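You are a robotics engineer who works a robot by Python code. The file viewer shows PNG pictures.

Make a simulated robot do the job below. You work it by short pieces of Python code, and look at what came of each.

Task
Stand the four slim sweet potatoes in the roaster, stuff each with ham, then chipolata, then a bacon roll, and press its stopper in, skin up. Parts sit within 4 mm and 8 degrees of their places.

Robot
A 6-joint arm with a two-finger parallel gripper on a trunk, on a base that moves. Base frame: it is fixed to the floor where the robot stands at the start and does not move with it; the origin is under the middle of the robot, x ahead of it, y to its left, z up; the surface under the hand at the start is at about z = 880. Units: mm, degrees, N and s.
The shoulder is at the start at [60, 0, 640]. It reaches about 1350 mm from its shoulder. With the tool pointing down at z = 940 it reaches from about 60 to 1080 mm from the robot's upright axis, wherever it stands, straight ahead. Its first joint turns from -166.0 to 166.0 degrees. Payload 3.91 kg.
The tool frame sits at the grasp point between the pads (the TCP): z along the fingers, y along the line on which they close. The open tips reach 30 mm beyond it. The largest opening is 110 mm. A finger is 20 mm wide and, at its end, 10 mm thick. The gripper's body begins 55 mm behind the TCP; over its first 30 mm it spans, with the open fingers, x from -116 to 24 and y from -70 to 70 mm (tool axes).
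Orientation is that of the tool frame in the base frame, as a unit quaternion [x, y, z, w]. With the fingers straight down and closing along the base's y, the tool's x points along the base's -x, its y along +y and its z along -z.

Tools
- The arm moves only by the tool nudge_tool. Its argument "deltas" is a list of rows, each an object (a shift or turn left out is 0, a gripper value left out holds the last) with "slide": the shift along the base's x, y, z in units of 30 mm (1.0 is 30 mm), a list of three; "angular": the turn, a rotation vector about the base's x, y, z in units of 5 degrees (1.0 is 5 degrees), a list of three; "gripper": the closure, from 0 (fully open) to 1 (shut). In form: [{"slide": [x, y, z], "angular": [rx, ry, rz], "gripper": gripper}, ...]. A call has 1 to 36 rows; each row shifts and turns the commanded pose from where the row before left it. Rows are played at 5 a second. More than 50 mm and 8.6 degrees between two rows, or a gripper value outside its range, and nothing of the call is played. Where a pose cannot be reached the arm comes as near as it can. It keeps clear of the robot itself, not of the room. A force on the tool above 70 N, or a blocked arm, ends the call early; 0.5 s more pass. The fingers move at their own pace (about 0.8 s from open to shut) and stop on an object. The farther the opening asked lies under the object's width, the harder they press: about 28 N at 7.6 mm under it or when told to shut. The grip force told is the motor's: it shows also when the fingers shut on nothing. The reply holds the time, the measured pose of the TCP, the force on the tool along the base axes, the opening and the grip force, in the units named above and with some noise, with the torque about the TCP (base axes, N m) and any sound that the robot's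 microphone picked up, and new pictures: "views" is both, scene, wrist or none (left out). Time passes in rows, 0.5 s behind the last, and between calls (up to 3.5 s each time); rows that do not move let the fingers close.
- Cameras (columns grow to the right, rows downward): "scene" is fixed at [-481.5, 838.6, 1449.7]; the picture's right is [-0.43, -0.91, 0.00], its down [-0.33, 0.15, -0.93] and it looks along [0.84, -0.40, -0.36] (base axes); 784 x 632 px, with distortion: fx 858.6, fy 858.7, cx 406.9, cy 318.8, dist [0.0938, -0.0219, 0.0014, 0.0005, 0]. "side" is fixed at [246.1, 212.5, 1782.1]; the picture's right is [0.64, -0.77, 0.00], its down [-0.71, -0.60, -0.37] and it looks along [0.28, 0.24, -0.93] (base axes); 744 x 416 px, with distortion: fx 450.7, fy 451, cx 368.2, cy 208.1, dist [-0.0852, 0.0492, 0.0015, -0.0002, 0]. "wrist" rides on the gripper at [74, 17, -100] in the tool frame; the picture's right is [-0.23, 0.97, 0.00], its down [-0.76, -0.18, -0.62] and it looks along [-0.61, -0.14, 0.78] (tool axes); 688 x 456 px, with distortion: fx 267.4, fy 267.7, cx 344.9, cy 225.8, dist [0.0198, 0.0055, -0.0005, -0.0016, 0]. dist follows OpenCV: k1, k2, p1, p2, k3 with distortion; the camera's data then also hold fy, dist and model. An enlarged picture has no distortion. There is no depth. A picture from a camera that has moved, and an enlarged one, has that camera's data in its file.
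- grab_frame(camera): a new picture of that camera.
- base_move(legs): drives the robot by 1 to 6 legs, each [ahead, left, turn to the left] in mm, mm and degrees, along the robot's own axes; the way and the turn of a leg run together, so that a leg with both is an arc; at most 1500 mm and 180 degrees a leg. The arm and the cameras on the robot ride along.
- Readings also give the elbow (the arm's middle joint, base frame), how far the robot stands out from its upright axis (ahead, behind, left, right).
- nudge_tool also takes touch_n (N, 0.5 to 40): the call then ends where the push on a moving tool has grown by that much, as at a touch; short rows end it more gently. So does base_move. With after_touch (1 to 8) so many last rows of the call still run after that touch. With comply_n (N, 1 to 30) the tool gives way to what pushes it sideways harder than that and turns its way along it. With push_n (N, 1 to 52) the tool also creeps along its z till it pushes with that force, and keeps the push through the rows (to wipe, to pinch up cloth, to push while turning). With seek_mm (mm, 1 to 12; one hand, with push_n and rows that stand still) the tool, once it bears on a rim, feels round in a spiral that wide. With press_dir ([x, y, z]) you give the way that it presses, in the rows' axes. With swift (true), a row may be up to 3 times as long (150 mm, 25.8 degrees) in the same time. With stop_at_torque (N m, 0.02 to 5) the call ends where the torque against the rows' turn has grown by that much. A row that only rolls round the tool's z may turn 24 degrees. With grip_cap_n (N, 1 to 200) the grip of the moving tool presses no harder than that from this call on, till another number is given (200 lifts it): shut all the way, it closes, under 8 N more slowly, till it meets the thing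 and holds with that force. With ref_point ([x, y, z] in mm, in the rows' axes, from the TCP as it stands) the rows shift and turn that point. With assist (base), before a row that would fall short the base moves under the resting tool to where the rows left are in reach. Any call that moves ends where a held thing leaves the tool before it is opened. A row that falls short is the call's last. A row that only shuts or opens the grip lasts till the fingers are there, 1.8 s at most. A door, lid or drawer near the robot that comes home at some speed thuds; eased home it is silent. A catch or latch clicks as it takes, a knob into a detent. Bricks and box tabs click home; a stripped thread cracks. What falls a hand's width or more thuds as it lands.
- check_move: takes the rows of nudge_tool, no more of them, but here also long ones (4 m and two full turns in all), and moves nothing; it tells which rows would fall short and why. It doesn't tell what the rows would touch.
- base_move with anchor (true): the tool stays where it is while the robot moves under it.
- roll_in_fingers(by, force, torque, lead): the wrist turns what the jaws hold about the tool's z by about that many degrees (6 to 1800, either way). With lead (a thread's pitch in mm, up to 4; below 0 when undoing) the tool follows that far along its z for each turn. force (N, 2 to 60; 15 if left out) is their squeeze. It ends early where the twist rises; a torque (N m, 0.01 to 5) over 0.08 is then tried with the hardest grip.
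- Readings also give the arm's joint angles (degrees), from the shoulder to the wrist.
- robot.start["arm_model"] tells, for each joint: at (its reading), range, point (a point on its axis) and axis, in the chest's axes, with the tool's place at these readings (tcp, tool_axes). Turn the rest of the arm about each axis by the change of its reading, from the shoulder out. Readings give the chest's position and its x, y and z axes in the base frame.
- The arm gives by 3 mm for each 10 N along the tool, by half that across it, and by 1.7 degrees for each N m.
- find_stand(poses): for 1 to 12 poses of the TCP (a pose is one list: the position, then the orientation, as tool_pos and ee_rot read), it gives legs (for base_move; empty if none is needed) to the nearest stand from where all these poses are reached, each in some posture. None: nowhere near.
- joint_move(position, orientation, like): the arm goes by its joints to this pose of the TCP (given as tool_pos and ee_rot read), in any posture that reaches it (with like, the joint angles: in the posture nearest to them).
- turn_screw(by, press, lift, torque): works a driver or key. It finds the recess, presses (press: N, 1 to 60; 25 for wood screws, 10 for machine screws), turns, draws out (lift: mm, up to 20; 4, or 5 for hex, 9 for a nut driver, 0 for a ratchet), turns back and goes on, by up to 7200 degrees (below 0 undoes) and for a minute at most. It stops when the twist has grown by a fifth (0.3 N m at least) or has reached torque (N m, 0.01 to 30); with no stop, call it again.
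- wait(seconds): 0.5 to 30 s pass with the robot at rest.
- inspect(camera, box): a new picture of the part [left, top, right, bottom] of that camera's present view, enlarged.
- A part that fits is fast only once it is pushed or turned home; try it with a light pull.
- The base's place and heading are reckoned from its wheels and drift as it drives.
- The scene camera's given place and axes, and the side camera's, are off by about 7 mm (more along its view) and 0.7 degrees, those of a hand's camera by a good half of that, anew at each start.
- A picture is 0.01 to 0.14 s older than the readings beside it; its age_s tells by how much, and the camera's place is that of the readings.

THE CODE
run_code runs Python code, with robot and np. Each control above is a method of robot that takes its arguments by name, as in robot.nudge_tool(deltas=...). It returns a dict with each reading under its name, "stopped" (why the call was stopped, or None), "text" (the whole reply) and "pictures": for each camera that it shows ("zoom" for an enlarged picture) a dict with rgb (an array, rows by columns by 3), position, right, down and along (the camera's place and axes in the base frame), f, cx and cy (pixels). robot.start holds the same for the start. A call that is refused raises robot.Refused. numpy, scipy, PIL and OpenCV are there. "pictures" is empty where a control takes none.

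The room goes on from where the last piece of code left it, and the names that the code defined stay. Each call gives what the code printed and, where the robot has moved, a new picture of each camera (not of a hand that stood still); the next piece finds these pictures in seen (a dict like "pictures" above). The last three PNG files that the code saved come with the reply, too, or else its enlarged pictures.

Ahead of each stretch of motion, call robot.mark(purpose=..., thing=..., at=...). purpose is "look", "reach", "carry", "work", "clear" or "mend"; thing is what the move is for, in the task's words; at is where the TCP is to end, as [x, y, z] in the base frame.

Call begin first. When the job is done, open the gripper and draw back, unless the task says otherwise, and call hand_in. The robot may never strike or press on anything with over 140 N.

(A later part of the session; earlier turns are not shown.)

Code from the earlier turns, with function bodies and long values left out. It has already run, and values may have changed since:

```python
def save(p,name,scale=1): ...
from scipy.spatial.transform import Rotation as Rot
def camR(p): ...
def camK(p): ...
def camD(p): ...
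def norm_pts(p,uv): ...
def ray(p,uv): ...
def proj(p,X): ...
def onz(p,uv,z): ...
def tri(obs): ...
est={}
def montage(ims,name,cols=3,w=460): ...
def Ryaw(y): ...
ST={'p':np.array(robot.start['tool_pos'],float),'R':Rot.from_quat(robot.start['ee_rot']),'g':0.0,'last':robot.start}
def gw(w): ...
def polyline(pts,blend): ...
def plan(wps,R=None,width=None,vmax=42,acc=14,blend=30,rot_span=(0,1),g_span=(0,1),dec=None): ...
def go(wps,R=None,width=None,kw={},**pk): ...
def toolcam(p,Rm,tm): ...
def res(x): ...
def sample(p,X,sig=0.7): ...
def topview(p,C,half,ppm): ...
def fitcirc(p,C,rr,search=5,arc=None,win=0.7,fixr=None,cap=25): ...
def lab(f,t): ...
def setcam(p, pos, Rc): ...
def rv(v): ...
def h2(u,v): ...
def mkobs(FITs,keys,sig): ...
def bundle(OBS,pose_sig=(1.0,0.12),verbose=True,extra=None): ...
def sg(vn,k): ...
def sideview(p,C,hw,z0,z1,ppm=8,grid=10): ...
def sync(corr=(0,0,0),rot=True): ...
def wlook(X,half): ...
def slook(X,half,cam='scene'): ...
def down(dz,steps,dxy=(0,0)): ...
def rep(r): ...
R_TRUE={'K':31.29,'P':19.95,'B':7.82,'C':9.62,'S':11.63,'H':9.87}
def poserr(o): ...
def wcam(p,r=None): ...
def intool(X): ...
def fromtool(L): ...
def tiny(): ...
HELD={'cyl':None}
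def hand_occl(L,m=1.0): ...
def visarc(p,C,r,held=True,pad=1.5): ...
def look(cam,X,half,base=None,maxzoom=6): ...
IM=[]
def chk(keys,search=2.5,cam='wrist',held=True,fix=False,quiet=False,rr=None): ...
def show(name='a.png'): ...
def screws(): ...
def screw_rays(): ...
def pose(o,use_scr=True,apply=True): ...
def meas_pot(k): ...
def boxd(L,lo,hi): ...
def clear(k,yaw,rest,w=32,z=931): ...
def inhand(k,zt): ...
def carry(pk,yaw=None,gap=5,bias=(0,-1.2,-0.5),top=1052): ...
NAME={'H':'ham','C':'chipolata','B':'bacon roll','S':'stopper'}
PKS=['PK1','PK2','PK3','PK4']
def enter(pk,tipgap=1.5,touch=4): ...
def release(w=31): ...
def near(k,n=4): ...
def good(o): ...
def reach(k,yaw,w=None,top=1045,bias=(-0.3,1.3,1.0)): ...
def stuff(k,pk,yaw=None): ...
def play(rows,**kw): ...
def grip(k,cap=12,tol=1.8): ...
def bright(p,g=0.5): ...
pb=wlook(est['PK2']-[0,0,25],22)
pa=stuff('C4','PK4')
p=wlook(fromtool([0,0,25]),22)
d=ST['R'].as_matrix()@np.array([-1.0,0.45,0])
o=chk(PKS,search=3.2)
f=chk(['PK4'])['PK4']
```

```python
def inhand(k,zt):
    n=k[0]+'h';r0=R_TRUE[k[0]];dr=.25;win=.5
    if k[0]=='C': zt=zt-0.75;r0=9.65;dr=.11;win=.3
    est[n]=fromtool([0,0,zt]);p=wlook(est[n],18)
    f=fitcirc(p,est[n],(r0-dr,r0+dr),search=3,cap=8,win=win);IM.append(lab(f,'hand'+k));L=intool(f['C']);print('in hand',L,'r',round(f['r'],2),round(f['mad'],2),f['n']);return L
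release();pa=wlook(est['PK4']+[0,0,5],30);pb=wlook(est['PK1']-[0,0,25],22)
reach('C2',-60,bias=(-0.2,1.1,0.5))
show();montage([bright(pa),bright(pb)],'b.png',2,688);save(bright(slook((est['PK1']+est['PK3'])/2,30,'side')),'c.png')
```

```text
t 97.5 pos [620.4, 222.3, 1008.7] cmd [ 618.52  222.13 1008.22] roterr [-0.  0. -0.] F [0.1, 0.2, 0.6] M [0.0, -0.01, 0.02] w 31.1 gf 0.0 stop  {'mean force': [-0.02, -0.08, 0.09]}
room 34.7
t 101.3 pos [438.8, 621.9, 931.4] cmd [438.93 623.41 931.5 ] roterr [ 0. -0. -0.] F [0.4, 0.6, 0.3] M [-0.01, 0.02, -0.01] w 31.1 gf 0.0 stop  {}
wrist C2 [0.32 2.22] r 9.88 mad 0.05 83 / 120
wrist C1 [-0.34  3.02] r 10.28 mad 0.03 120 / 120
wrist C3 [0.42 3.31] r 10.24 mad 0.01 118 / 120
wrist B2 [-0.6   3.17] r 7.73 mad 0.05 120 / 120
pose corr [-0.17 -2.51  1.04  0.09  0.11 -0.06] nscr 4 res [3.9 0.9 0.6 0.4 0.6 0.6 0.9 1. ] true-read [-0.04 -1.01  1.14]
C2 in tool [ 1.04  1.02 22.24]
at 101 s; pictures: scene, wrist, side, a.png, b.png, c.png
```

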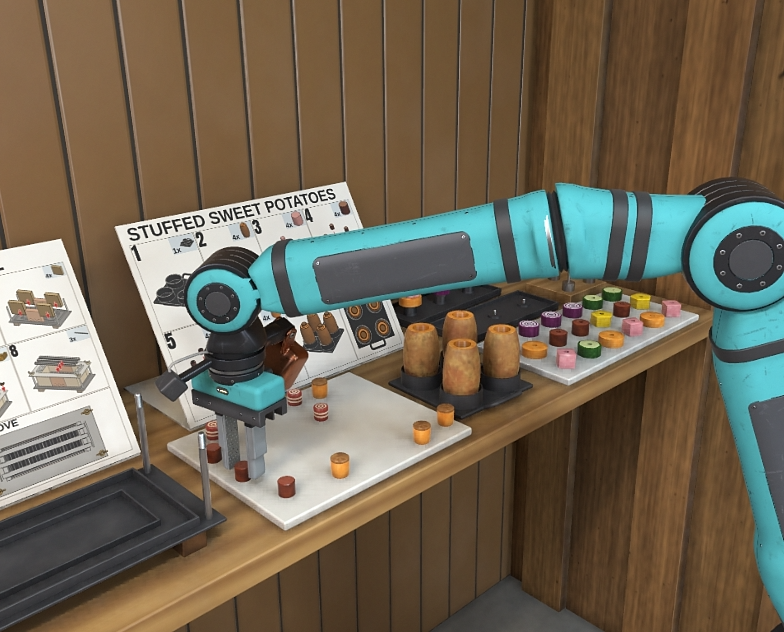

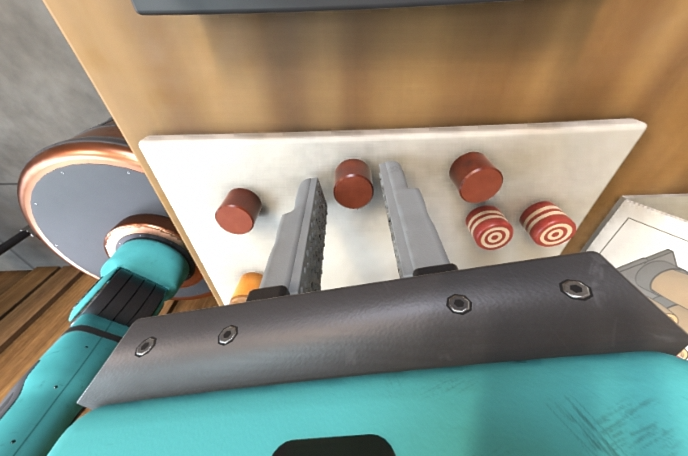

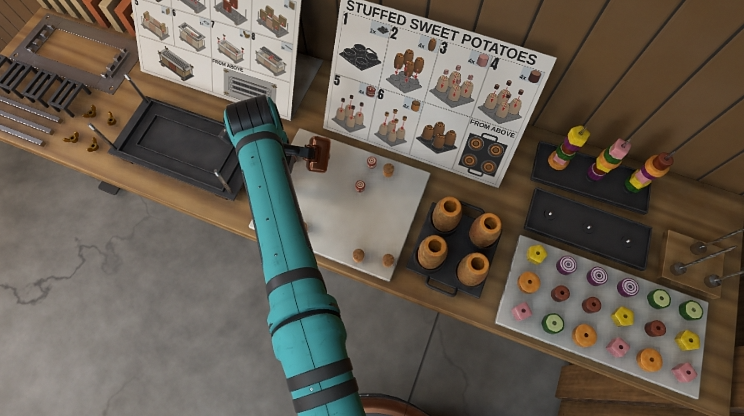

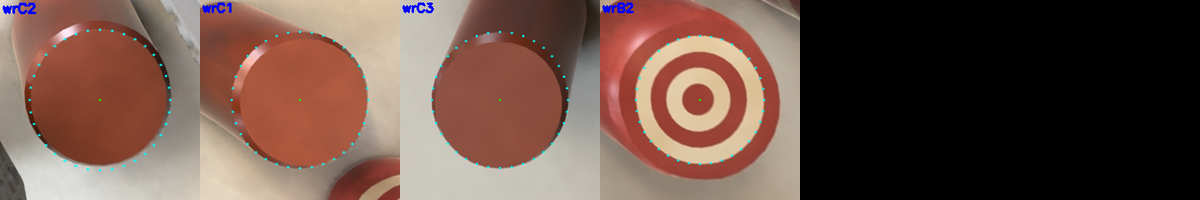

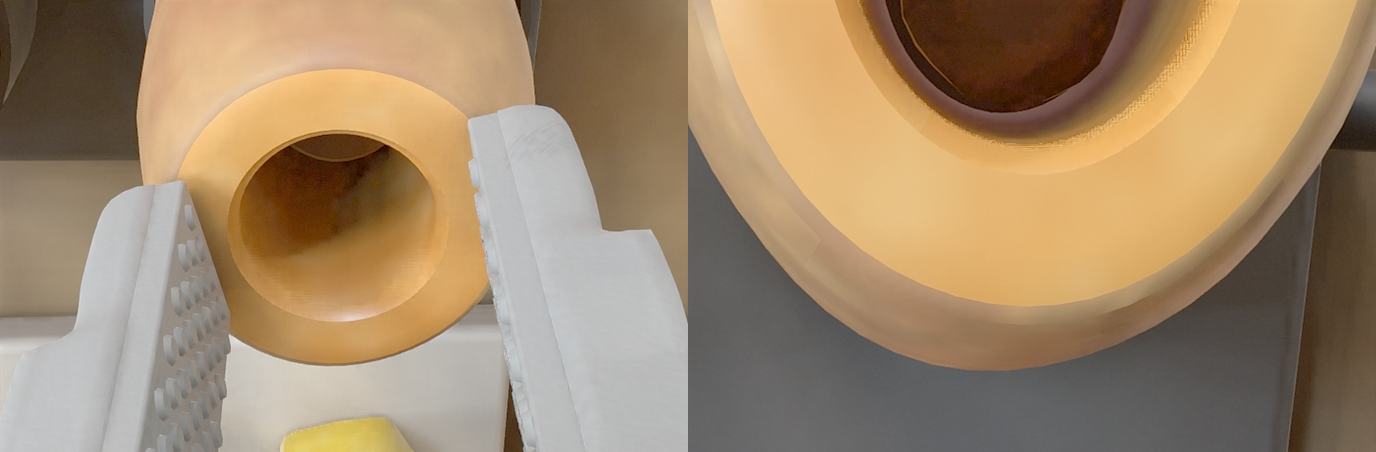

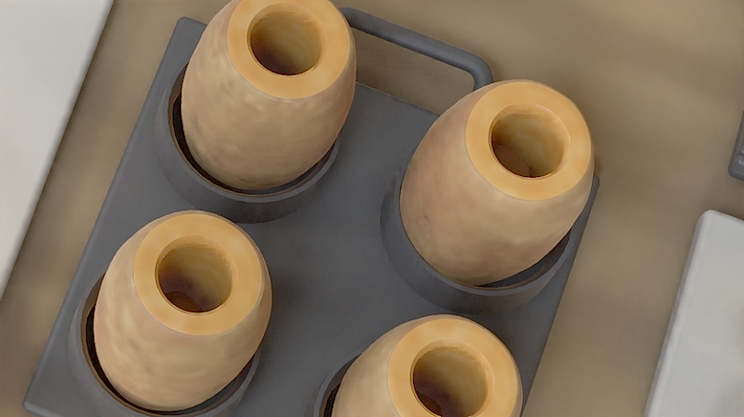

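```python
ST['R']=Rot.from_rotvec([0,0,-0.06],degrees=True)*ST['R']
REL={}
def stuff(k,pk,yaw=None):
    grip(k);carry(pk,yaw,gap=4.5)
    L=inhand(k,HELD['zt']);assert np.linalg.norm(L-HELD['L'])<0.6;HELD['L']=(L+HELD['L'])/2
    o=chk(PKS,search=3.5);g_=good(o);assert pk in g_;pose(g_)
    f=chk([pk],search=1.5)[pk];assert np.linalg.norm(f['C']-est[pk])<0.7
    r=enter(pk);assert not r['stopped']
    release()
    o=chk([pk],search=3);pose(good(o));REL[k[0],pk]=wlook(est[pk]+[0,0,0],22);return REL[k[0],pk]
REL['C','PK4']=pa
pa=stuff('C2','PK1',-45)
reach('C3',-22,bias=(-0.2,1.3,0.3))
show();save(bright(pa),'b.png')
```

```text
t 102.7 pos [439.2, 621.7, 931.6] cmd [438.76 620.89 932.54] roterr [-0.2   0.11  0.06] F [-0.4, 0.4, -0.2] M [-0.01, 0.01, 0.04] w 20.3 gf 10.7 stop  {'mean force': [0.19, 0.04, -0.1]}
in hand [ 0.68 -0.04 21.49] r 9.67 0.04 100
room 33.8
t 106.3 pos [599.2, 299.1, 1019.7] cmd [ 598.49  297.41 1021.72] roterr [ 0.11 -0.04  0.33] F [0.2, 0.1, 0.3] M [0.01, 0.05, 0.01] w 20.3 gf 10.8 stop  {'mean force': [0.19, 0.13, -0.18]}
in hand [ 0.58 -0.04 21.49] r 9.73 0.04 97
wrist PK1 [ 0.66 -2.97] r 19.95 mad 0.13 49 / 55
wrist PK2 [-0.78 -3.29] r 20.29 mad 0.04 104 / 120
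wrist PK3 [ 0.77 -3.28] r 19.67 mad 0.1 93 / 120
Traceback (most recent call last):
  File "code39", line 13, in <module>
    pa=stuff('C2','PK1',-45)
  File "code39", line 7, in stuff
    o=chk(PKS,search=3.5);g_=good(o);assert pk in g_;pose(g_)
                                            ^^^^^^^^
AssertionError
at 106 s; pictures: scene, wrist, side, 395_zoom.png, 396_zoom.png, 397_zoom.png
```

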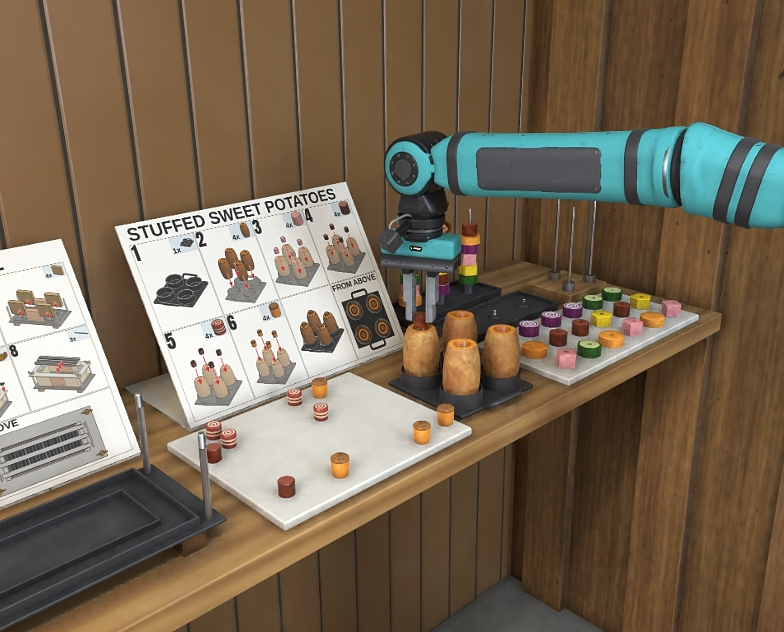

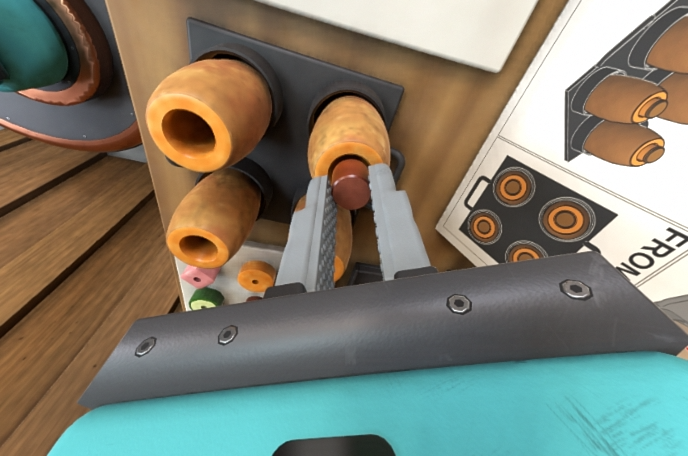

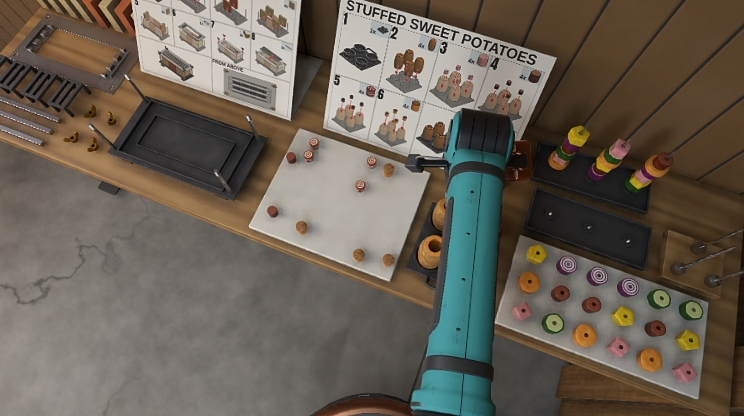

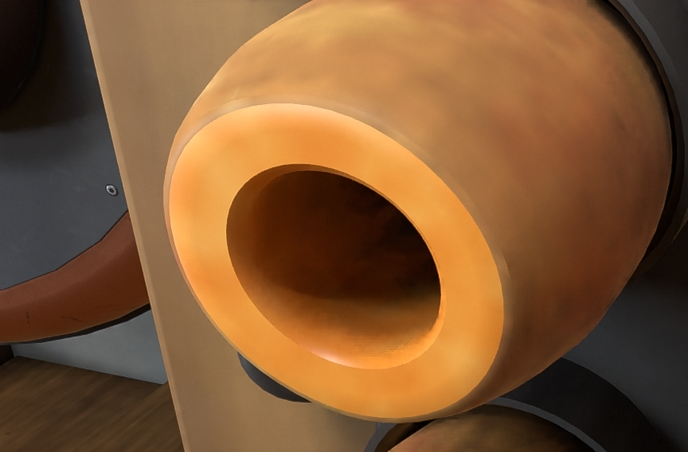

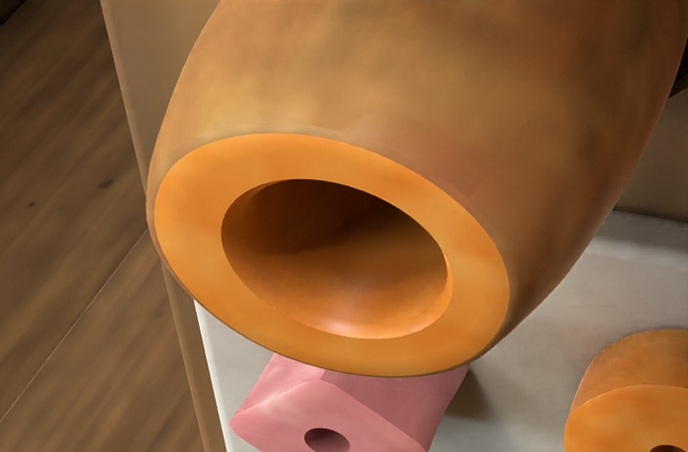

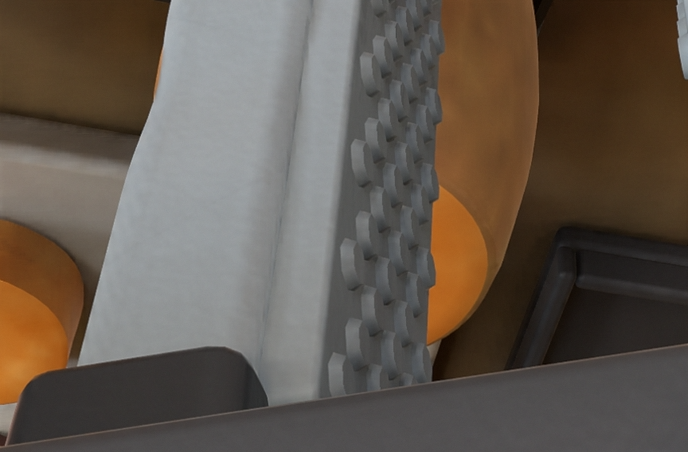

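```python
def locate(keys):
    ST['p']=(ST['p']+np.array(ST['last']['tool_pos']))/2
    n=len(IM);o=chk(keys,search=4.5,quiet=True);pose(good(o));del IM[n:]
    o=chk(keys,search=1.4);pose(good(o));return o
def finish(pk):
    k=HELD['k'];o=locate(PKS);assert np.linalg.norm(o[pk]['C']-est[pk])<0.9
    r=enter(pk);assert not r['stopped']
    release()
    o=chk([pk],search=3);pose(good(o));REL[k[0],pk]=wlook(est[pk]+[0,0,0],22);return REL[k[0],pk]
def stuff(k,pk,yaw=None):
    grip(k);carry(pk,yaw,gap=5,bias=(0.2,-1.7,0))
    L=inhand(k,HELD['zt']);assert np.linalg.norm(L-HELD['L'])<0.6;HELD['L']=(L+HELD['L'])/2
    return finish(pk)
def reach(k,yaw,w=None,top=1045,bias=(-0.2,1.4,0.3)):
    p0=ST['p'].copy();z=931. if k[0]!='S' else 938.;T=np.r_[est[k][:2],z]
    robot.mark(purpose='reach',thing=NAME[k[0]],at=[round(float(v),1) for v in T]);T=T+bias
    r=play(plan([[p0[0],p0[1],top],[T[0],T[1],top],T],Ryaw(yaw),w,blend=[(25,35),(45,55)],vmax=44,acc=14,dec=8,rot_span=(.1,.68),g_span=(.2,1))+[{}])
    locate(near(k));print(k,'in tool',intool(est[k]));return r
IM.clear()
pa=finish('PK1')
reach('C3',-22)
show();save(bright(pa),'b.png')
```

```text
pose corr [-0.26  1.23 -0.94  0.15 -0.01  0.09] nscr 4 res [1.1 0.5 0.2 0.1 0.2 0.4 0.5] true-read [-0.61  0.39  0.07]
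wrist PK1 [ 0.29 -0.37] r 19.95 mad 0.08 51 / 51
wrist PK2 [-0.13 -0.05] r 20.04 mad 0.04 113 / 120
wrist PK3 [-0.23 -0.43] r 20.06 mad 0.05 120 / 120
pose corr [-0.06  0.06 -0.01  0.15  0.    0.12] nscr 4 res [1.3 0.6 0.2 0.2 0.1 0.4 0.5] true-read [-0.67  0.45  0.06]
enter corr [-0.07 -0.9 ] dz 10.98
t 107.9 pos [599.8, 298.9, 1009.6] cmd [ 598.46  298.65 1008.78] roterr [0.04 0.11 0.33] F [0.1, -0.2, -0.9] M [0.01, -0.03, 0.0] w 20.3 gf 10.2 stop  {}
t 108.4 pos [600.7, 298.7, 1010.7] cmd [ 598.46  298.65 1008.78] roterr [-0.06  0.15  0.33] F [0.1, -0.1, 0.1] M [-0.02, 0.0, 0.0] w 30.8 gf 0.1 stop  {'mean force': [-0.01, -0.08, 0.26]}
wrist PK1 [-1.07 -0.4 ] r 19.95 mad 0.07 69 / 69
pose corr [0.76 0.71 0.95 0.04 0.03 0.05] nscr 4 res [0.6 0.3 0.2 0.5 0.7] true-read [-1.49  0.66 -0.97]
room 31.6
t 112.0 pos [383.5, 587.7, 931.3] cmd [381.68 587.7  931.3 ] roterr [-0.07  0.25  0.1 ] F [0.3, 0.1, -1.2] M [0.0, -0.03, -0.03] w 30.8 gf 0.0 stop  {}
pose corr [ 1.16 -1.41  1.06 -0.03  0.01  0.03] nscr 4 res [0.1 0.4 0.9 0.4 0.5] true-read [ 0.26 -1.41  1.06]
wrist C3 [ 0.53 -0.29] r 9.73 mad 0.06 112 / 120
wrist S1 [ 0.15 -0.  ] r 11.63 mad 0.02 49 / 51
pose corr [-0.69  0.26  0.42  0.08  0.03  0.03] nscr 4 res [0.7 1.1 0.3 0.3 0.5] true-read [-0.43 -1.15  1.48]
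C3 in tool [ 1.01 -0.67 22.48]
at 112 s; pictures: scene, wrist, side, a.png, b.png
```

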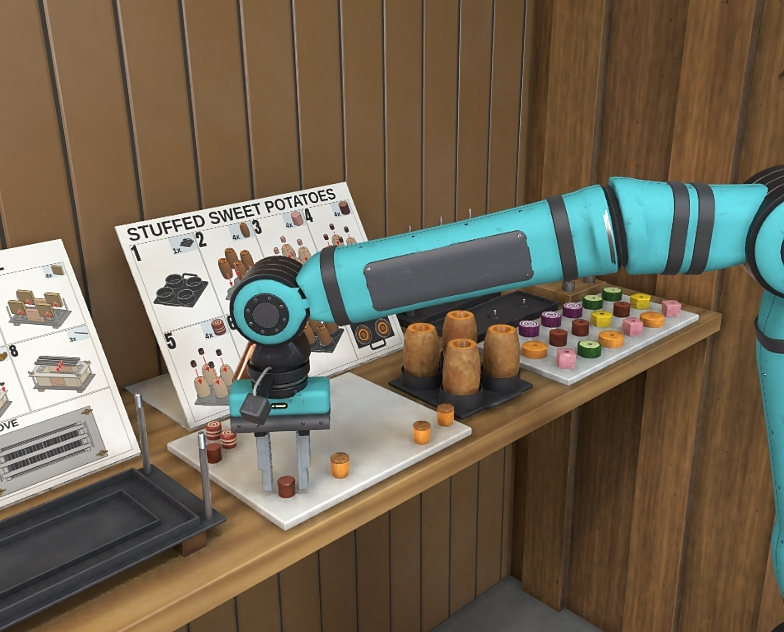

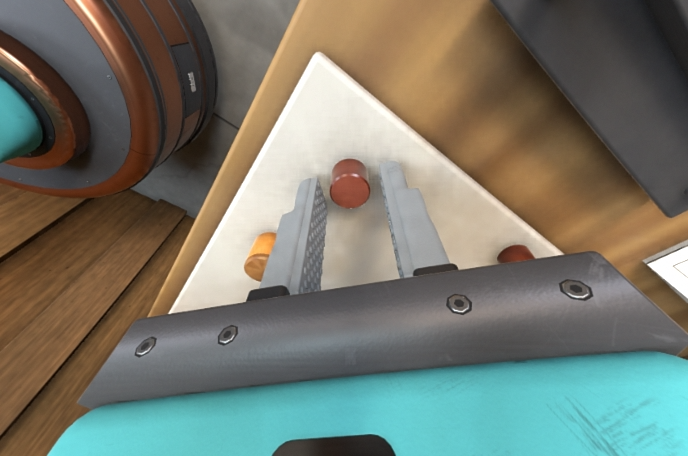

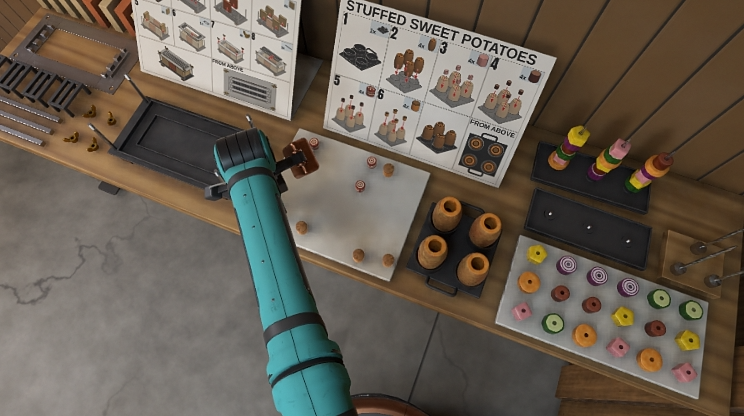

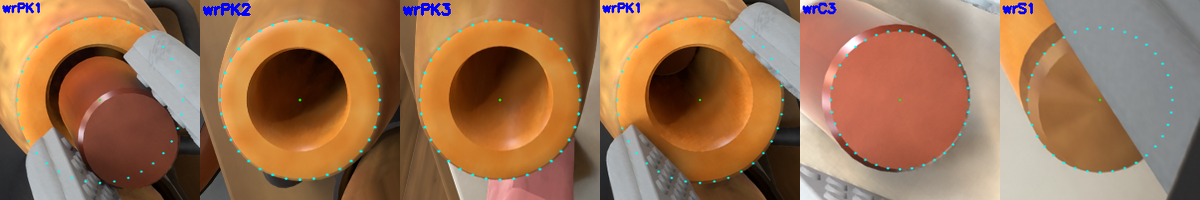

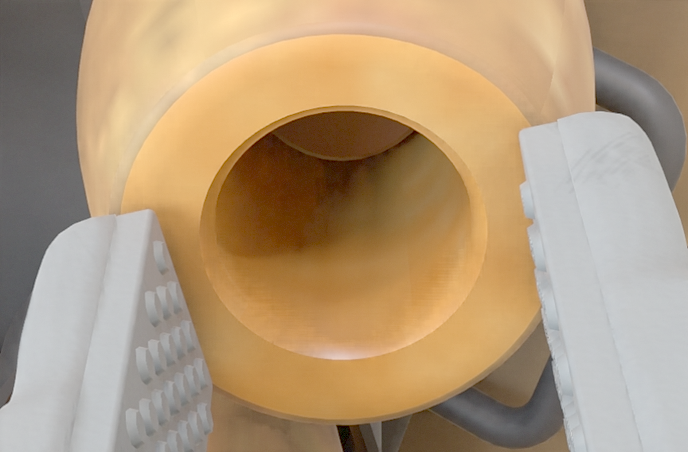

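```python
pa=stuff('C3','PK2')
reach('C1',-14)
show();save(bright(pa),'b.png')
```

```text
t 113.2 pos [383.3, 587.4, 931.1] cmd [383.07 586.55 932.78] roterr [-0.05  0.36  0.1 ] F [-0.6, -0.3, -0.2] M [0.0, 0.01, -0.02] w 20.0 gf 10.3 stop  {'mean force': [-0.04, -0.11, -0.31]}
in hand [ 1.46 -0.16 21.73] r 9.71 0.03 98
room 32.7
t 116.9 pos [517.1, 271.8, 1022.9] cmd [ 517.53  272.12 1022.95] roterr [-0.25 -0.07  0.1 ] F [0.6, -0.6, -0.5] M [0.02, 0.0, 0.01] w 20.0 gf 9.6 stop  {'mean force': [0.24, -0.22, -0.4]}
in hand [ 1.33 -0.14 21.73] r 9.78 0.03 99
pose corr [ 0.09  0.79  0.15 -0.1   0.02 -0.01] nscr 4 res [0.  0.2 0.2 0.1 0.1 0.1 0.2] true-read [0.31 0.95 0.17]
wrist PK1 [0.08 0.08] r 19.82 mad 0.08 77 / 82
wrist PK2 [0.02 0.1 ] r 19.95 mad 0.05 57 / 57
wrist PK3 [-0.05  0.2 ] r 19.95 mad 0.08 60 / 61
pose corr [ 0.03 -0.   -0.02 -0.09  0.02 -0.01] nscr 4 res [0.  0.2 0.2 0.1 0.1 0.1 0.2] true-read [0.34 0.95 0.15]
enter corr [-0.17  1.09] dz 14.28
t 118.4 pos [516.5, 273.3, 1007.8] cmd [ 517.26  273.84 1008.77] roterr [-0.25 -0.07  0.1 ] F [-0.2, 0.8, -0.1] M [0.01, 0.01, 0.0] w 20.0 gf 9.6 stop  {}
t 118.9 pos [516.1, 273.6, 1007.5] cmd [ 517.26  273.84 1008.77] roterr [-0.25 -0.07  0.1 ] F [0.7, 1.4, 0.5] M [0.01, 0.01, -0.03] w 31.1 gf 0.0 stop  {'mean force': [-0.14, -0.01, 0.18]}
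wrist PK2 [1.47 0.23] r 19.95 mad 0.05 53 / 71
pose corr [-0.49 -0.65 -1.89 -0.12  0.04 -0.01] nscr 4 res [0.5 0.3 0.2 0.1 0.2] true-read [ 0.67 -0.41 -0.62]
room 20.3
t 122.5 pos [498.9, 645.7, 931.4] cmd [498.75 645.54 931.3 ] roterr [ 0.1  -0.13 -0.14] F [-0.1, 0.1, -0.7] M [-0.02, 0.04, -0.01] w 31.1 gf 0.0 stop  {}
pose corr [-1.29 -1.37  0.16  0.11  0.    0.  ] nscr 4 res [0.4 0.4 0.3 0.1 0.2] true-read [-1.36 -1.44  0.11]
wrist C1 [ 0.05 -0.1 ] r 9.76 mad 0.04 113 / 120
wrist B2 [-0.67  0.14] r 7.82 mad 0.05 73 / 73
wrist B1 [-0.77  0.19] r 7.82 mad 0.04 50 / 50
pose corr [ 0.31 -0.08  0.07  0.05 -0.14  0.06] nscr 4 res [2.1 1.2 0.4 0.2 0.4 0.4] true-read [-1.05 -1.53  0.17]
C1 in tool [-1.08  0.24 21.27]
at 123 s; pictures: scene, wrist, side, a.png, b.png
```

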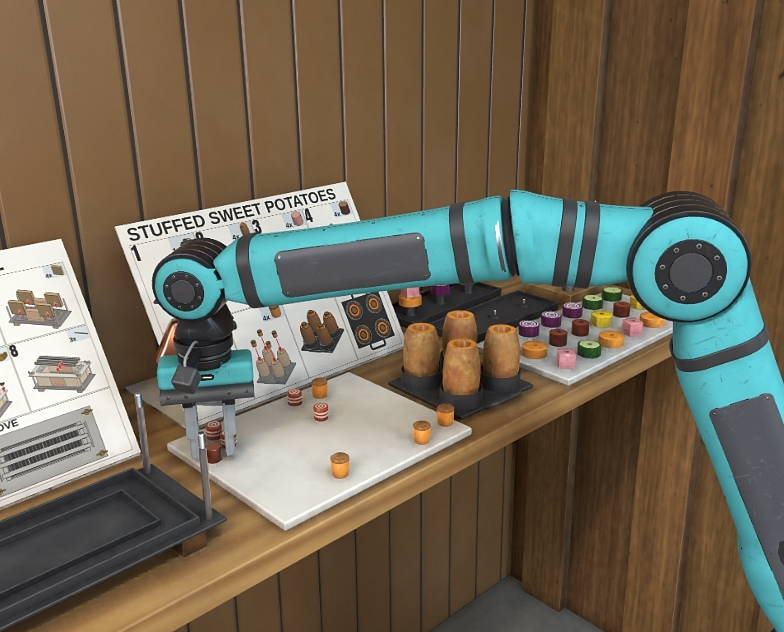

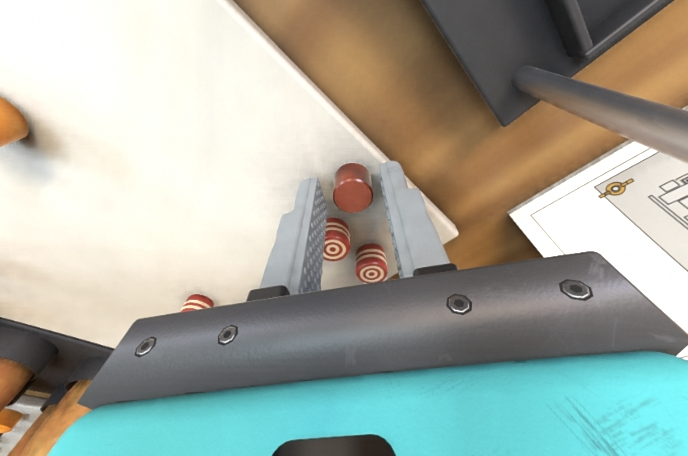

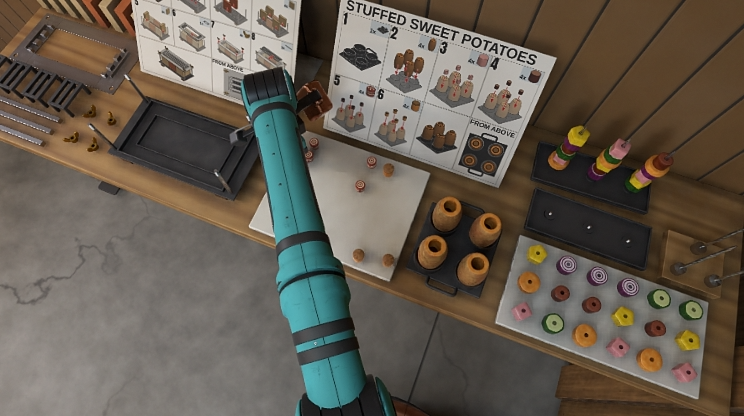

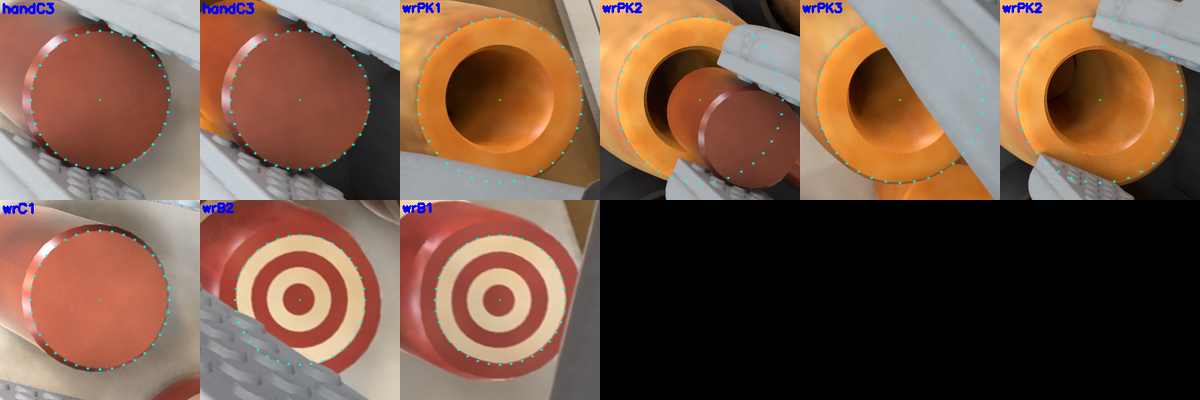

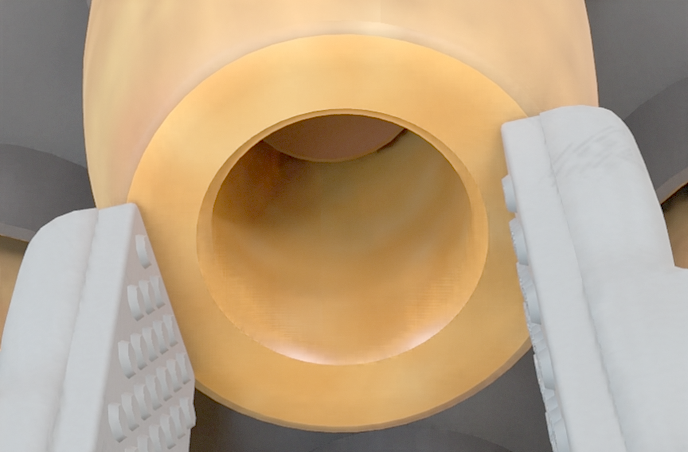

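```python
enter.__defaults__=(2.4,4)
pa=stuff('C1','PK3',0)
reach('B2',15)
show();save(bright(pa),'b.png');save(bright(slook((est['PK1']+est['PK3'])/2,60,'side')),'c.png')
for k in ('K1','K2','K3','K4'): meas_pot(k)
IM.clear()
```

```text
t 124.1 pos [498.4, 645.8, 931.4] cmd [497.85 644.17 931.57] roterr [-0.   -0.   -0.14] F [0.6, 0.8, 0.0] M [0.0, 0.03, 0.01] w 19.9 gf 10.4 stop  {'mean force': [-0.12, 0.03, -0.02]}
in hand [-1.42 -0.06 20.52] r 9.66 0.03 102
room 20.9
t 128.3 pos [537.3, 193.3, 1023.6] cmd [ 537.39  191.72 1021.78] roterr [-0.11 -0.    0.23] F [-0.7, -0.6, 0.2] M [0.02, 0.01, -0.02] w 19.9 gf 10.0 stop  {'mean force': [0.31, 0.09, -0.19]}
in hand [-1.54 -0.04 20.52] r 9.71 0.05 100
pose corr [-0.27  0.88  0.94 -0.13  0.11  0.1 ] nscr 4 res [0.6 0.5 0.6 0.1 0.2 0.2 0.4] true-read [-0.23  0.09  0.03]
wrist PK1 [0.68 0.12] r 20.0 mad 0.09 103 / 120
wrist PK2 [0.26 0.32] r 19.98 mad 0.06 100 / 120
wrist PK3 [0.04 0.11] r 19.95 mad 0.05 51 / 51
pose corr [ 0.08  0.05 -0.04 -0.14  0.1   0.13] nscr 4 res [0.5 0.5 0.3 0.2 0.2 0.3 0.3] true-read [-0.15  0.13 -0.01]
enter corr [-0.03 -0.03] dz 14.39
t 129.8 pos [537.9, 193.1, 1008.1] cmd [ 537.12  193.41 1009.2 ] roterr [-0.11  0.11  0.23] F [0.3, 0.1, -0.1] M [-0.03, 0.0, -0.01] w 19.9 gf 9.1 stop  {}
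t 130.3 pos [538.4, 192.6, 1007.9] cmd [ 537.12  193.41 1009.2 ] roterr [-0.11  0.11  0.23] F [0.1, 0.3, 1.0] M [-0.01, -0.01, 0.03] w 31.1 gf 0.0 stop  {'mean force': [0.13, -0.28, 0.13]}
wrist PK3 [-0.09  0.14] r 19.95 mad 0.1 62 / 66
pose corr [ 0.74 -0.15 -1.06 -0.09  0.03  0.01] nscr 4 res [0.3 0.3 0.1 0.3 0.4] true-read [-0.54  0.66  0.25]
room 19.2
t 134.1 pos [526.4, 618.0, 931.0] cmd [526.38 618.61 931.3 ] roterr [-0.1  -0.13  0.17] F [0.2, -0.1, 0.1] M [0.02, -0.01, -0.02] w 31.1 gf 0.1 stop  {}
pose corr [-0.99 -1.81 -0.18 -0.08 -0.08  0.1 ] nscr 4 res [0.5 0.3 0.4 0.4 0.4 2.2 0.4] true-read [-1.   -1.5  -0.03]
wrist B2 [0.06 0.01] r 7.8 mad 0.07 120 / 120
wrist B1 [-0.04 -0.02] r 7.79 mad 0.06 120 / 120
wrist B4 [-0.49  0.29] r 7.78 mad 0.07 120 / 120
pose corr [-0.07 -0.03  0.07 -0.06 -0.05  0.13] nscr 3 res [0.5 0.3 0.3 0.3 0.2 0.1] true-read [-1.06 -1.53  0.05]
B2 in tool [-1.39  0.39 19.94]
PK1 [597.95 299.08 976.8 ] [0.0, 0.0] off cup [ 1.62 -0.08] 19.99 20.01
PK2 [515.94 274.21 976.76] [0.0, 0.0] off cup [ 0.57 -0.59] 19.93 19.94
PK3 [538.62 193.35 976.8 ] [0.0, 0.0] off cup [-1.12 -0.49] 19.93 19.91
PK4 [619.46 219.93 976.7 ] [0.0, 0.0] off cup [-1.24  1.73] 20.0 19.96
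at 134 s; pictures: scene, wrist, side, a.png, b.png, c.png
```

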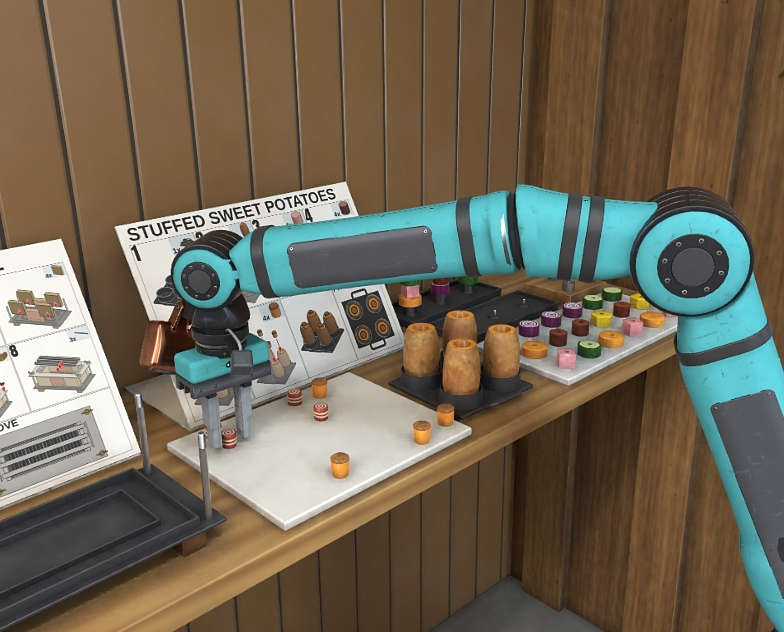

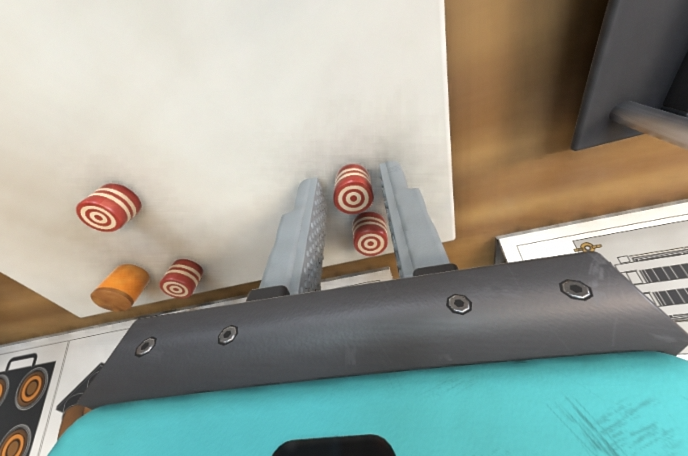

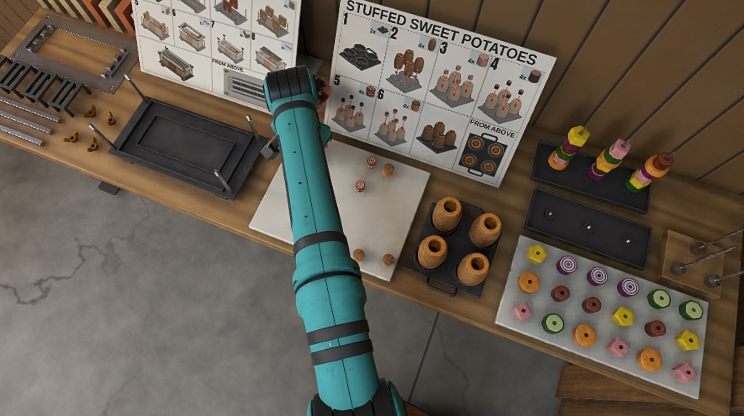

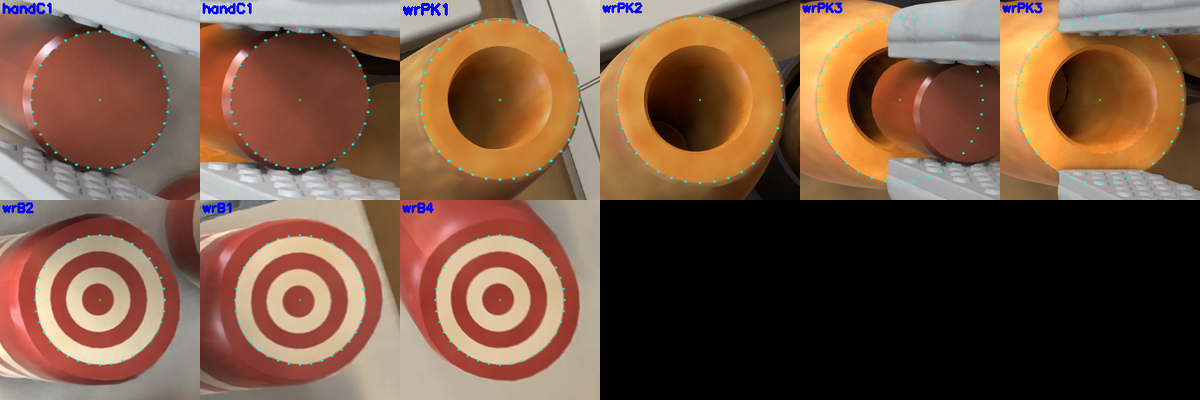

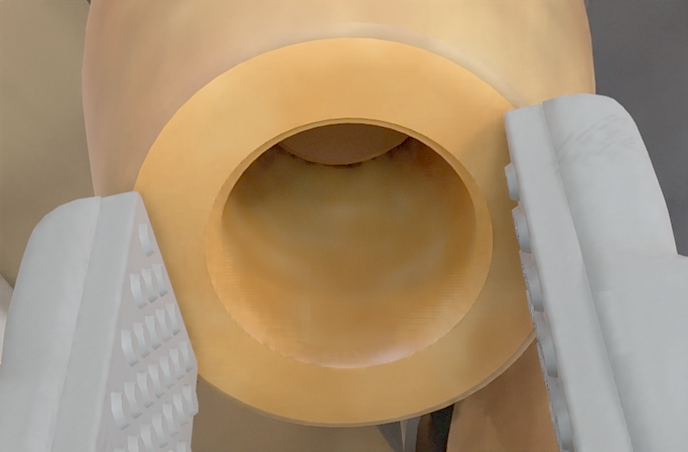

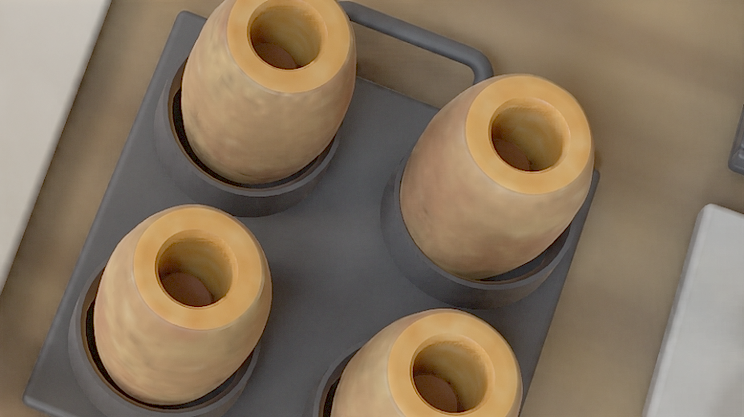

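```python
pa=stuff('B2','PK2',-12)
reach('B4',-35)
def depth(pk,p=None):
    p=p or REL['B',pk];best=None
    for z in (954,958,962):
        d=est[pk]-p['position'];az=np.degrees(np.arctan2(d[1],d[0]))
        f=fitcirc(p,np.r_[est[pk][:2],z],(7.6,8.1),search=2,arc=[(az-100,az+100)],cap=25,win=.4)
        if best is None or (f['mad']-f['n']/300<best['mad']-best['n']/300): best=f
    q=slook(est[pk],25,'side');d=est[pk]-q['position'];az=np.degrees(np.arctan2(d[1],d[0]))
    g=fitcirc(q,np.r_[est[pk][:2],959],(7.6,8.1),search=3,arc=[(az-100,az+100)],cap=25,win=.4)
    X,e=tri([(p,best['uv']),(q,g['uv'])]);print(pk,'bacon top',X-est[pk],e,'wrist only',onz(p,best['uv'],959)[0]-est[pk],'side only',g['C']-est[pk]);IM.extend([best['img'],g['img']])
show();save(bright(pa,.7),'b.png')
```

```text
t 135.3 pos [526.4, 618.4, 930.5] cmd [525.34 616.47 931.05] roterr [-0.21 -0.14  0.17] F [-0.2, 0.3, -0.5] M [0.02, -0.02, 0.01] w 20.0 gf 10.9 stop  {'mean force': [-0.17, 0.14, -0.14]}
in hand [-1.43 -0.18 19.94] r 7.85 0.07 120
room 21.6
t 139.0 pos [514.6, 273.6, 1022.4] cmd [ 514.78  272.99 1021.21] roterr [ 0.33 -0.15  0.18] F [-0.5, 0.0, 0.1] M [0.01, -0.02, 0.02] w 20.0 gf 10.0 stop  {'mean force': [0.26, -0.42, -0.51]}
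in hand [-1.43 -0.18 19.94] r 7.86 0.07 120
pose corr [-0.03  1.01 -1.07  0.21  0.01  0.04] nscr 4 res [0.2 0.7 0.2 0.2 0.2 0.1] true-read [ 0.06  0.7  -1.66]
wrist PK1 [ 0.45 -0.1 ] r 19.95 mad 0.12 25 / 40
wrist PK2 [ 0.17 -0.2 ] r 19.95 mad 0.04 49 / 49
wrist PK3 [ 0.2  -0.56] r 20.01 mad 0.05 72 / 83
pose corr [-0.18  0.11  0.11  0.18  0.02  0.07] nscr 4 res [0.2 0.7 0.3 0.3 0.1 0.1] true-read [-0.12  0.82 -1.55]
enter corr [0.1  0.27] dz 11.69
t 140.3 pos [515.8, 275.3, 1010.6] cmd [ 514.58  274.69 1009.16] roterr [ 0.34 -0.04  0.18] F [-0.3, 0.4, 0.0] M [-0.02, 0.0, 0.0] w 20.0 gf 10.2 stop  {}
t 140.9 pos [515.5, 275.6, 1010.3] cmd [ 514.58  274.69 1009.16] roterr [ 0.23 -0.02  0.18] F [0.6, -0.1, -0.4] M [-0.03, 0.03, -0.01] w 30.9 gf 0.0 stop  {'mean force': [-0.05, 0.19, -0.16]}
wrist PK2 [-0.77  0.28] r 19.95 mad 0.09 60 / 65
pose corr [ 0.1   0.05  1.37  0.02  0.03 -0.02] nscr 4 res [0.3 0.5 0.2 0.3 0.5] true-read [-0.82 -0.86  0.23]
room 52.2
t 143.8 pos [544.0, 484.4, 928.2] cmd [543.57 484.11 931.3 ] roterr [-0.14 -0.07 -0.17] F [-0.3, 0.5, -0.4] M [0.0, 0.01, -0.01] w 30.9 gf 0.0 stop  {}
pose corr [ 0.48 -0.95  0.11 -0.06 -0.01  0.02] nscr 4 res [0.3 0.6 0.6 0.4 0.4] true-read [ 0.26 -1.09  1.66]
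wrist B4 [-0.    0.06] r 7.82 mad 0.05 120 / 120
wrist B3 [0.13 0.19] r 7.82 mad 0.05 67 / 67
pose corr [ 0.02 -0.02 -0.04 -0.06 -0.01  0.01] nscr 4 res [0.2 0.6 0.6 0.3 0.3] true-read [ 0.28 -1.11  1.62]
B4 in tool [ 0.09 -0.76 18.72]
at 144 s; pictures: scene, wrist, side, a.png, b.png
```

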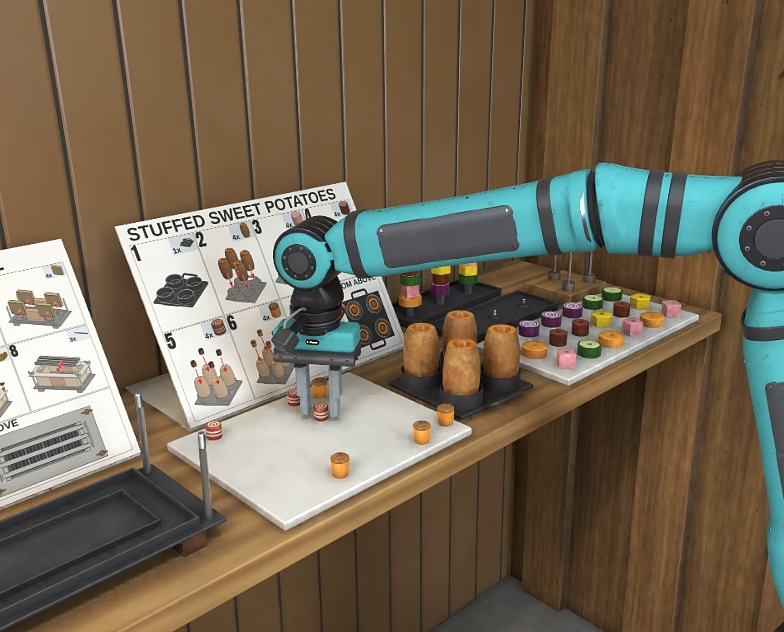

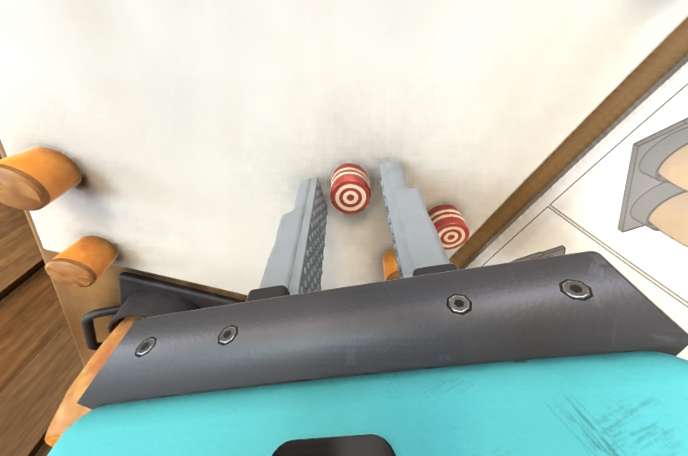

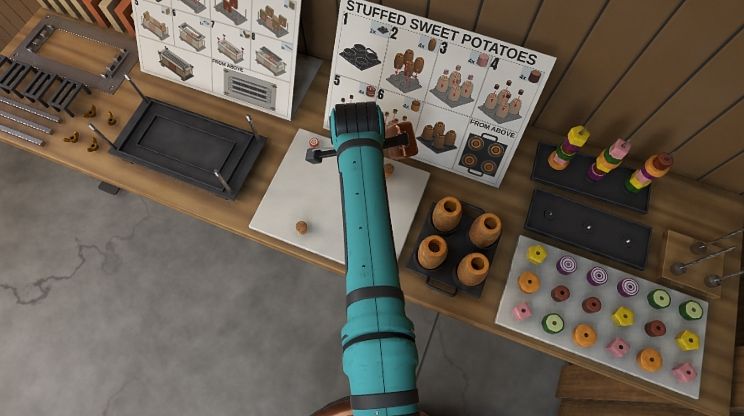

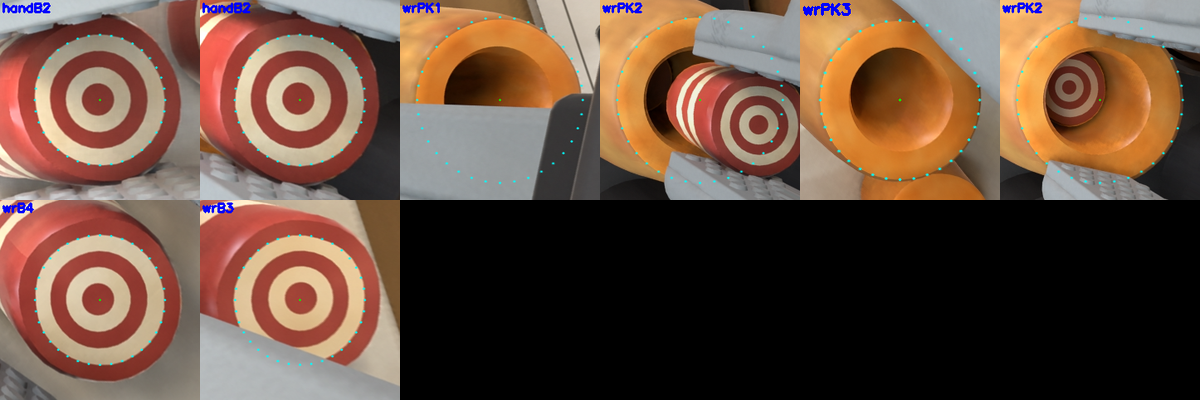

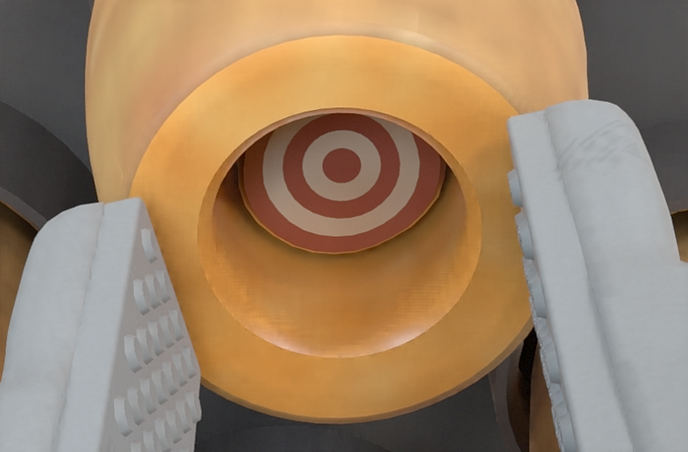

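```python
depth('PK2')
pa=stuff('B4','PK3',-50)
reach('B3',-63)
depth('PK3')
show();save(bright(pa,.7),'b.png')
```

```text
PK2 bacon top [ -0.43   0.17 -14.13] [0.2, 0.2] wrist only [  1.16  -0.61 -17.76] side only [  0.9    0.53 -17.76]
t 145.0 pos [544.4, 484.9, 928.7] cmd [544.28 483.29 929.82] roterr [-0.   -0.   -0.17] F [-0.2, -0.6, 1.0] M [0.02, 0.02, -0.02] w 20.1 gf 10.1 stop  {'mean force': [-0.32, -0.06, 0.49]}
in hand [ 0.93  0.11 18.72] r 7.78 0.07 120
room 52.2
t 148.7 pos [541.2, 192.1, 1020.9] cmd [ 539.34  190.87 1020.02] roterr [ 0.21 -0.1  -0.05] F [-0.1, -0.1, -0.6] M [-0.02, 0.0, 0.03] w 20.1 gf 10.0 stop  {'mean force': [0.19, 0.01, -0.15]}
in hand [ 0.93  0.11 18.72] r 7.78 0.06 120
pose corr [-0.3   0.67  0.14  0.1  -0.03 -0.  ] nscr 4 res [0.2 0.1 0.8 0.2 0.1 0.1 0.2 0.3] true-read [-1.23  0.05 -0.3 ]
wrist PK1 [-0.19 -0.11] r 19.95 mad 0.04 70 / 70
wrist PK2 [-0.01 -0.07] r 19.95 mad 0.05 43 / 43
wrist PK3 [-0.   -0.24] r 19.95 mad 0.04 54 / 54
wrist PK4 [-0.13 -0.06] r 19.94 mad 0.06 117 / 120
pose corr [-0.01  0.01  0.02  0.09 -0.03 -0.  ] nscr 4 res [0.2 0.1 0.7 0.1 0.2 0.1 0.2 0.3] true-read [-1.24  0.06 -0.28]
enter corr [-0.82  0.41] dz 11.42
t 150.1 pos [538.3, 191.3, 1010.1] cmd [ 539.13  192.57 1009.2 ] roterr [ 0.21 -0.1  -0.05] F [0.2, 0.4, 0.4] M [0.01, 0.0, -0.02] w 20.1 gf 10.3 stop  {}
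t 150.9 pos [538.6, 190.9, 1009.7] cmd [ 539.13  192.57 1009.2 ] roterr [ 0.1  -0.05 -0.05] F [0.1, -0.3, -0.6] M [0.0, 0.01, 0.0] w 31.1 gf 0.1 stop  {'mean force': [0.16, -0.24, -0.25]}
wrist PK3 [0.36 0.35] r 19.95 mad 0.05 70 / 70
pose corr [-0.62 -0.16  0.8   0.11 -0.02  0.04] nscr 4 res [0.7 0.2 0.2 0.4 0.4] true-read [-0.09  1.51  0.3 ]
room 19.4
t 154.6 pos [602.8, 501.7, 928.5] cmd [603.46 502.33 931.3 ] roterr [ 0.1  -0.06  0.23] F [-0.1, 0.2, -0.2] M [0.03, 0.01, 0.0] w 31.1 gf 0.1 stop  {}
pose corr [-0.54 -2.06 -0.04  0.06 -0.01  0.04] nscr 4 res [0.5 0.4 0.  0.1 0.3 0.4] true-read [-0.2  -1.75  1.36]
wrist B3 [-0.01 -0.09] r 7.8 mad 0.07 120 / 120
wrist S4 [-0.05  0.02] r 11.62 mad 0.01 91 / 96
pose corr [ 0.01  0.    0.01  0.07 -0.    0.05] nscr 4 res [0.5 0.3 0.1 0.1 0.4 0.5] true-read [-0.2  -1.75  1.36]
B3 in tool [ 0.39  1.39 18.78]
PK3 bacon top [ -0.85  -0.16 -14.85] [0.1, 0.1] wrist only [ -0.02  -1.5  -17.8 ] side only [  0.09  -0.19 -17.8 ]
at 155 s; pictures: scene, wrist, side, a.png, b.png
```

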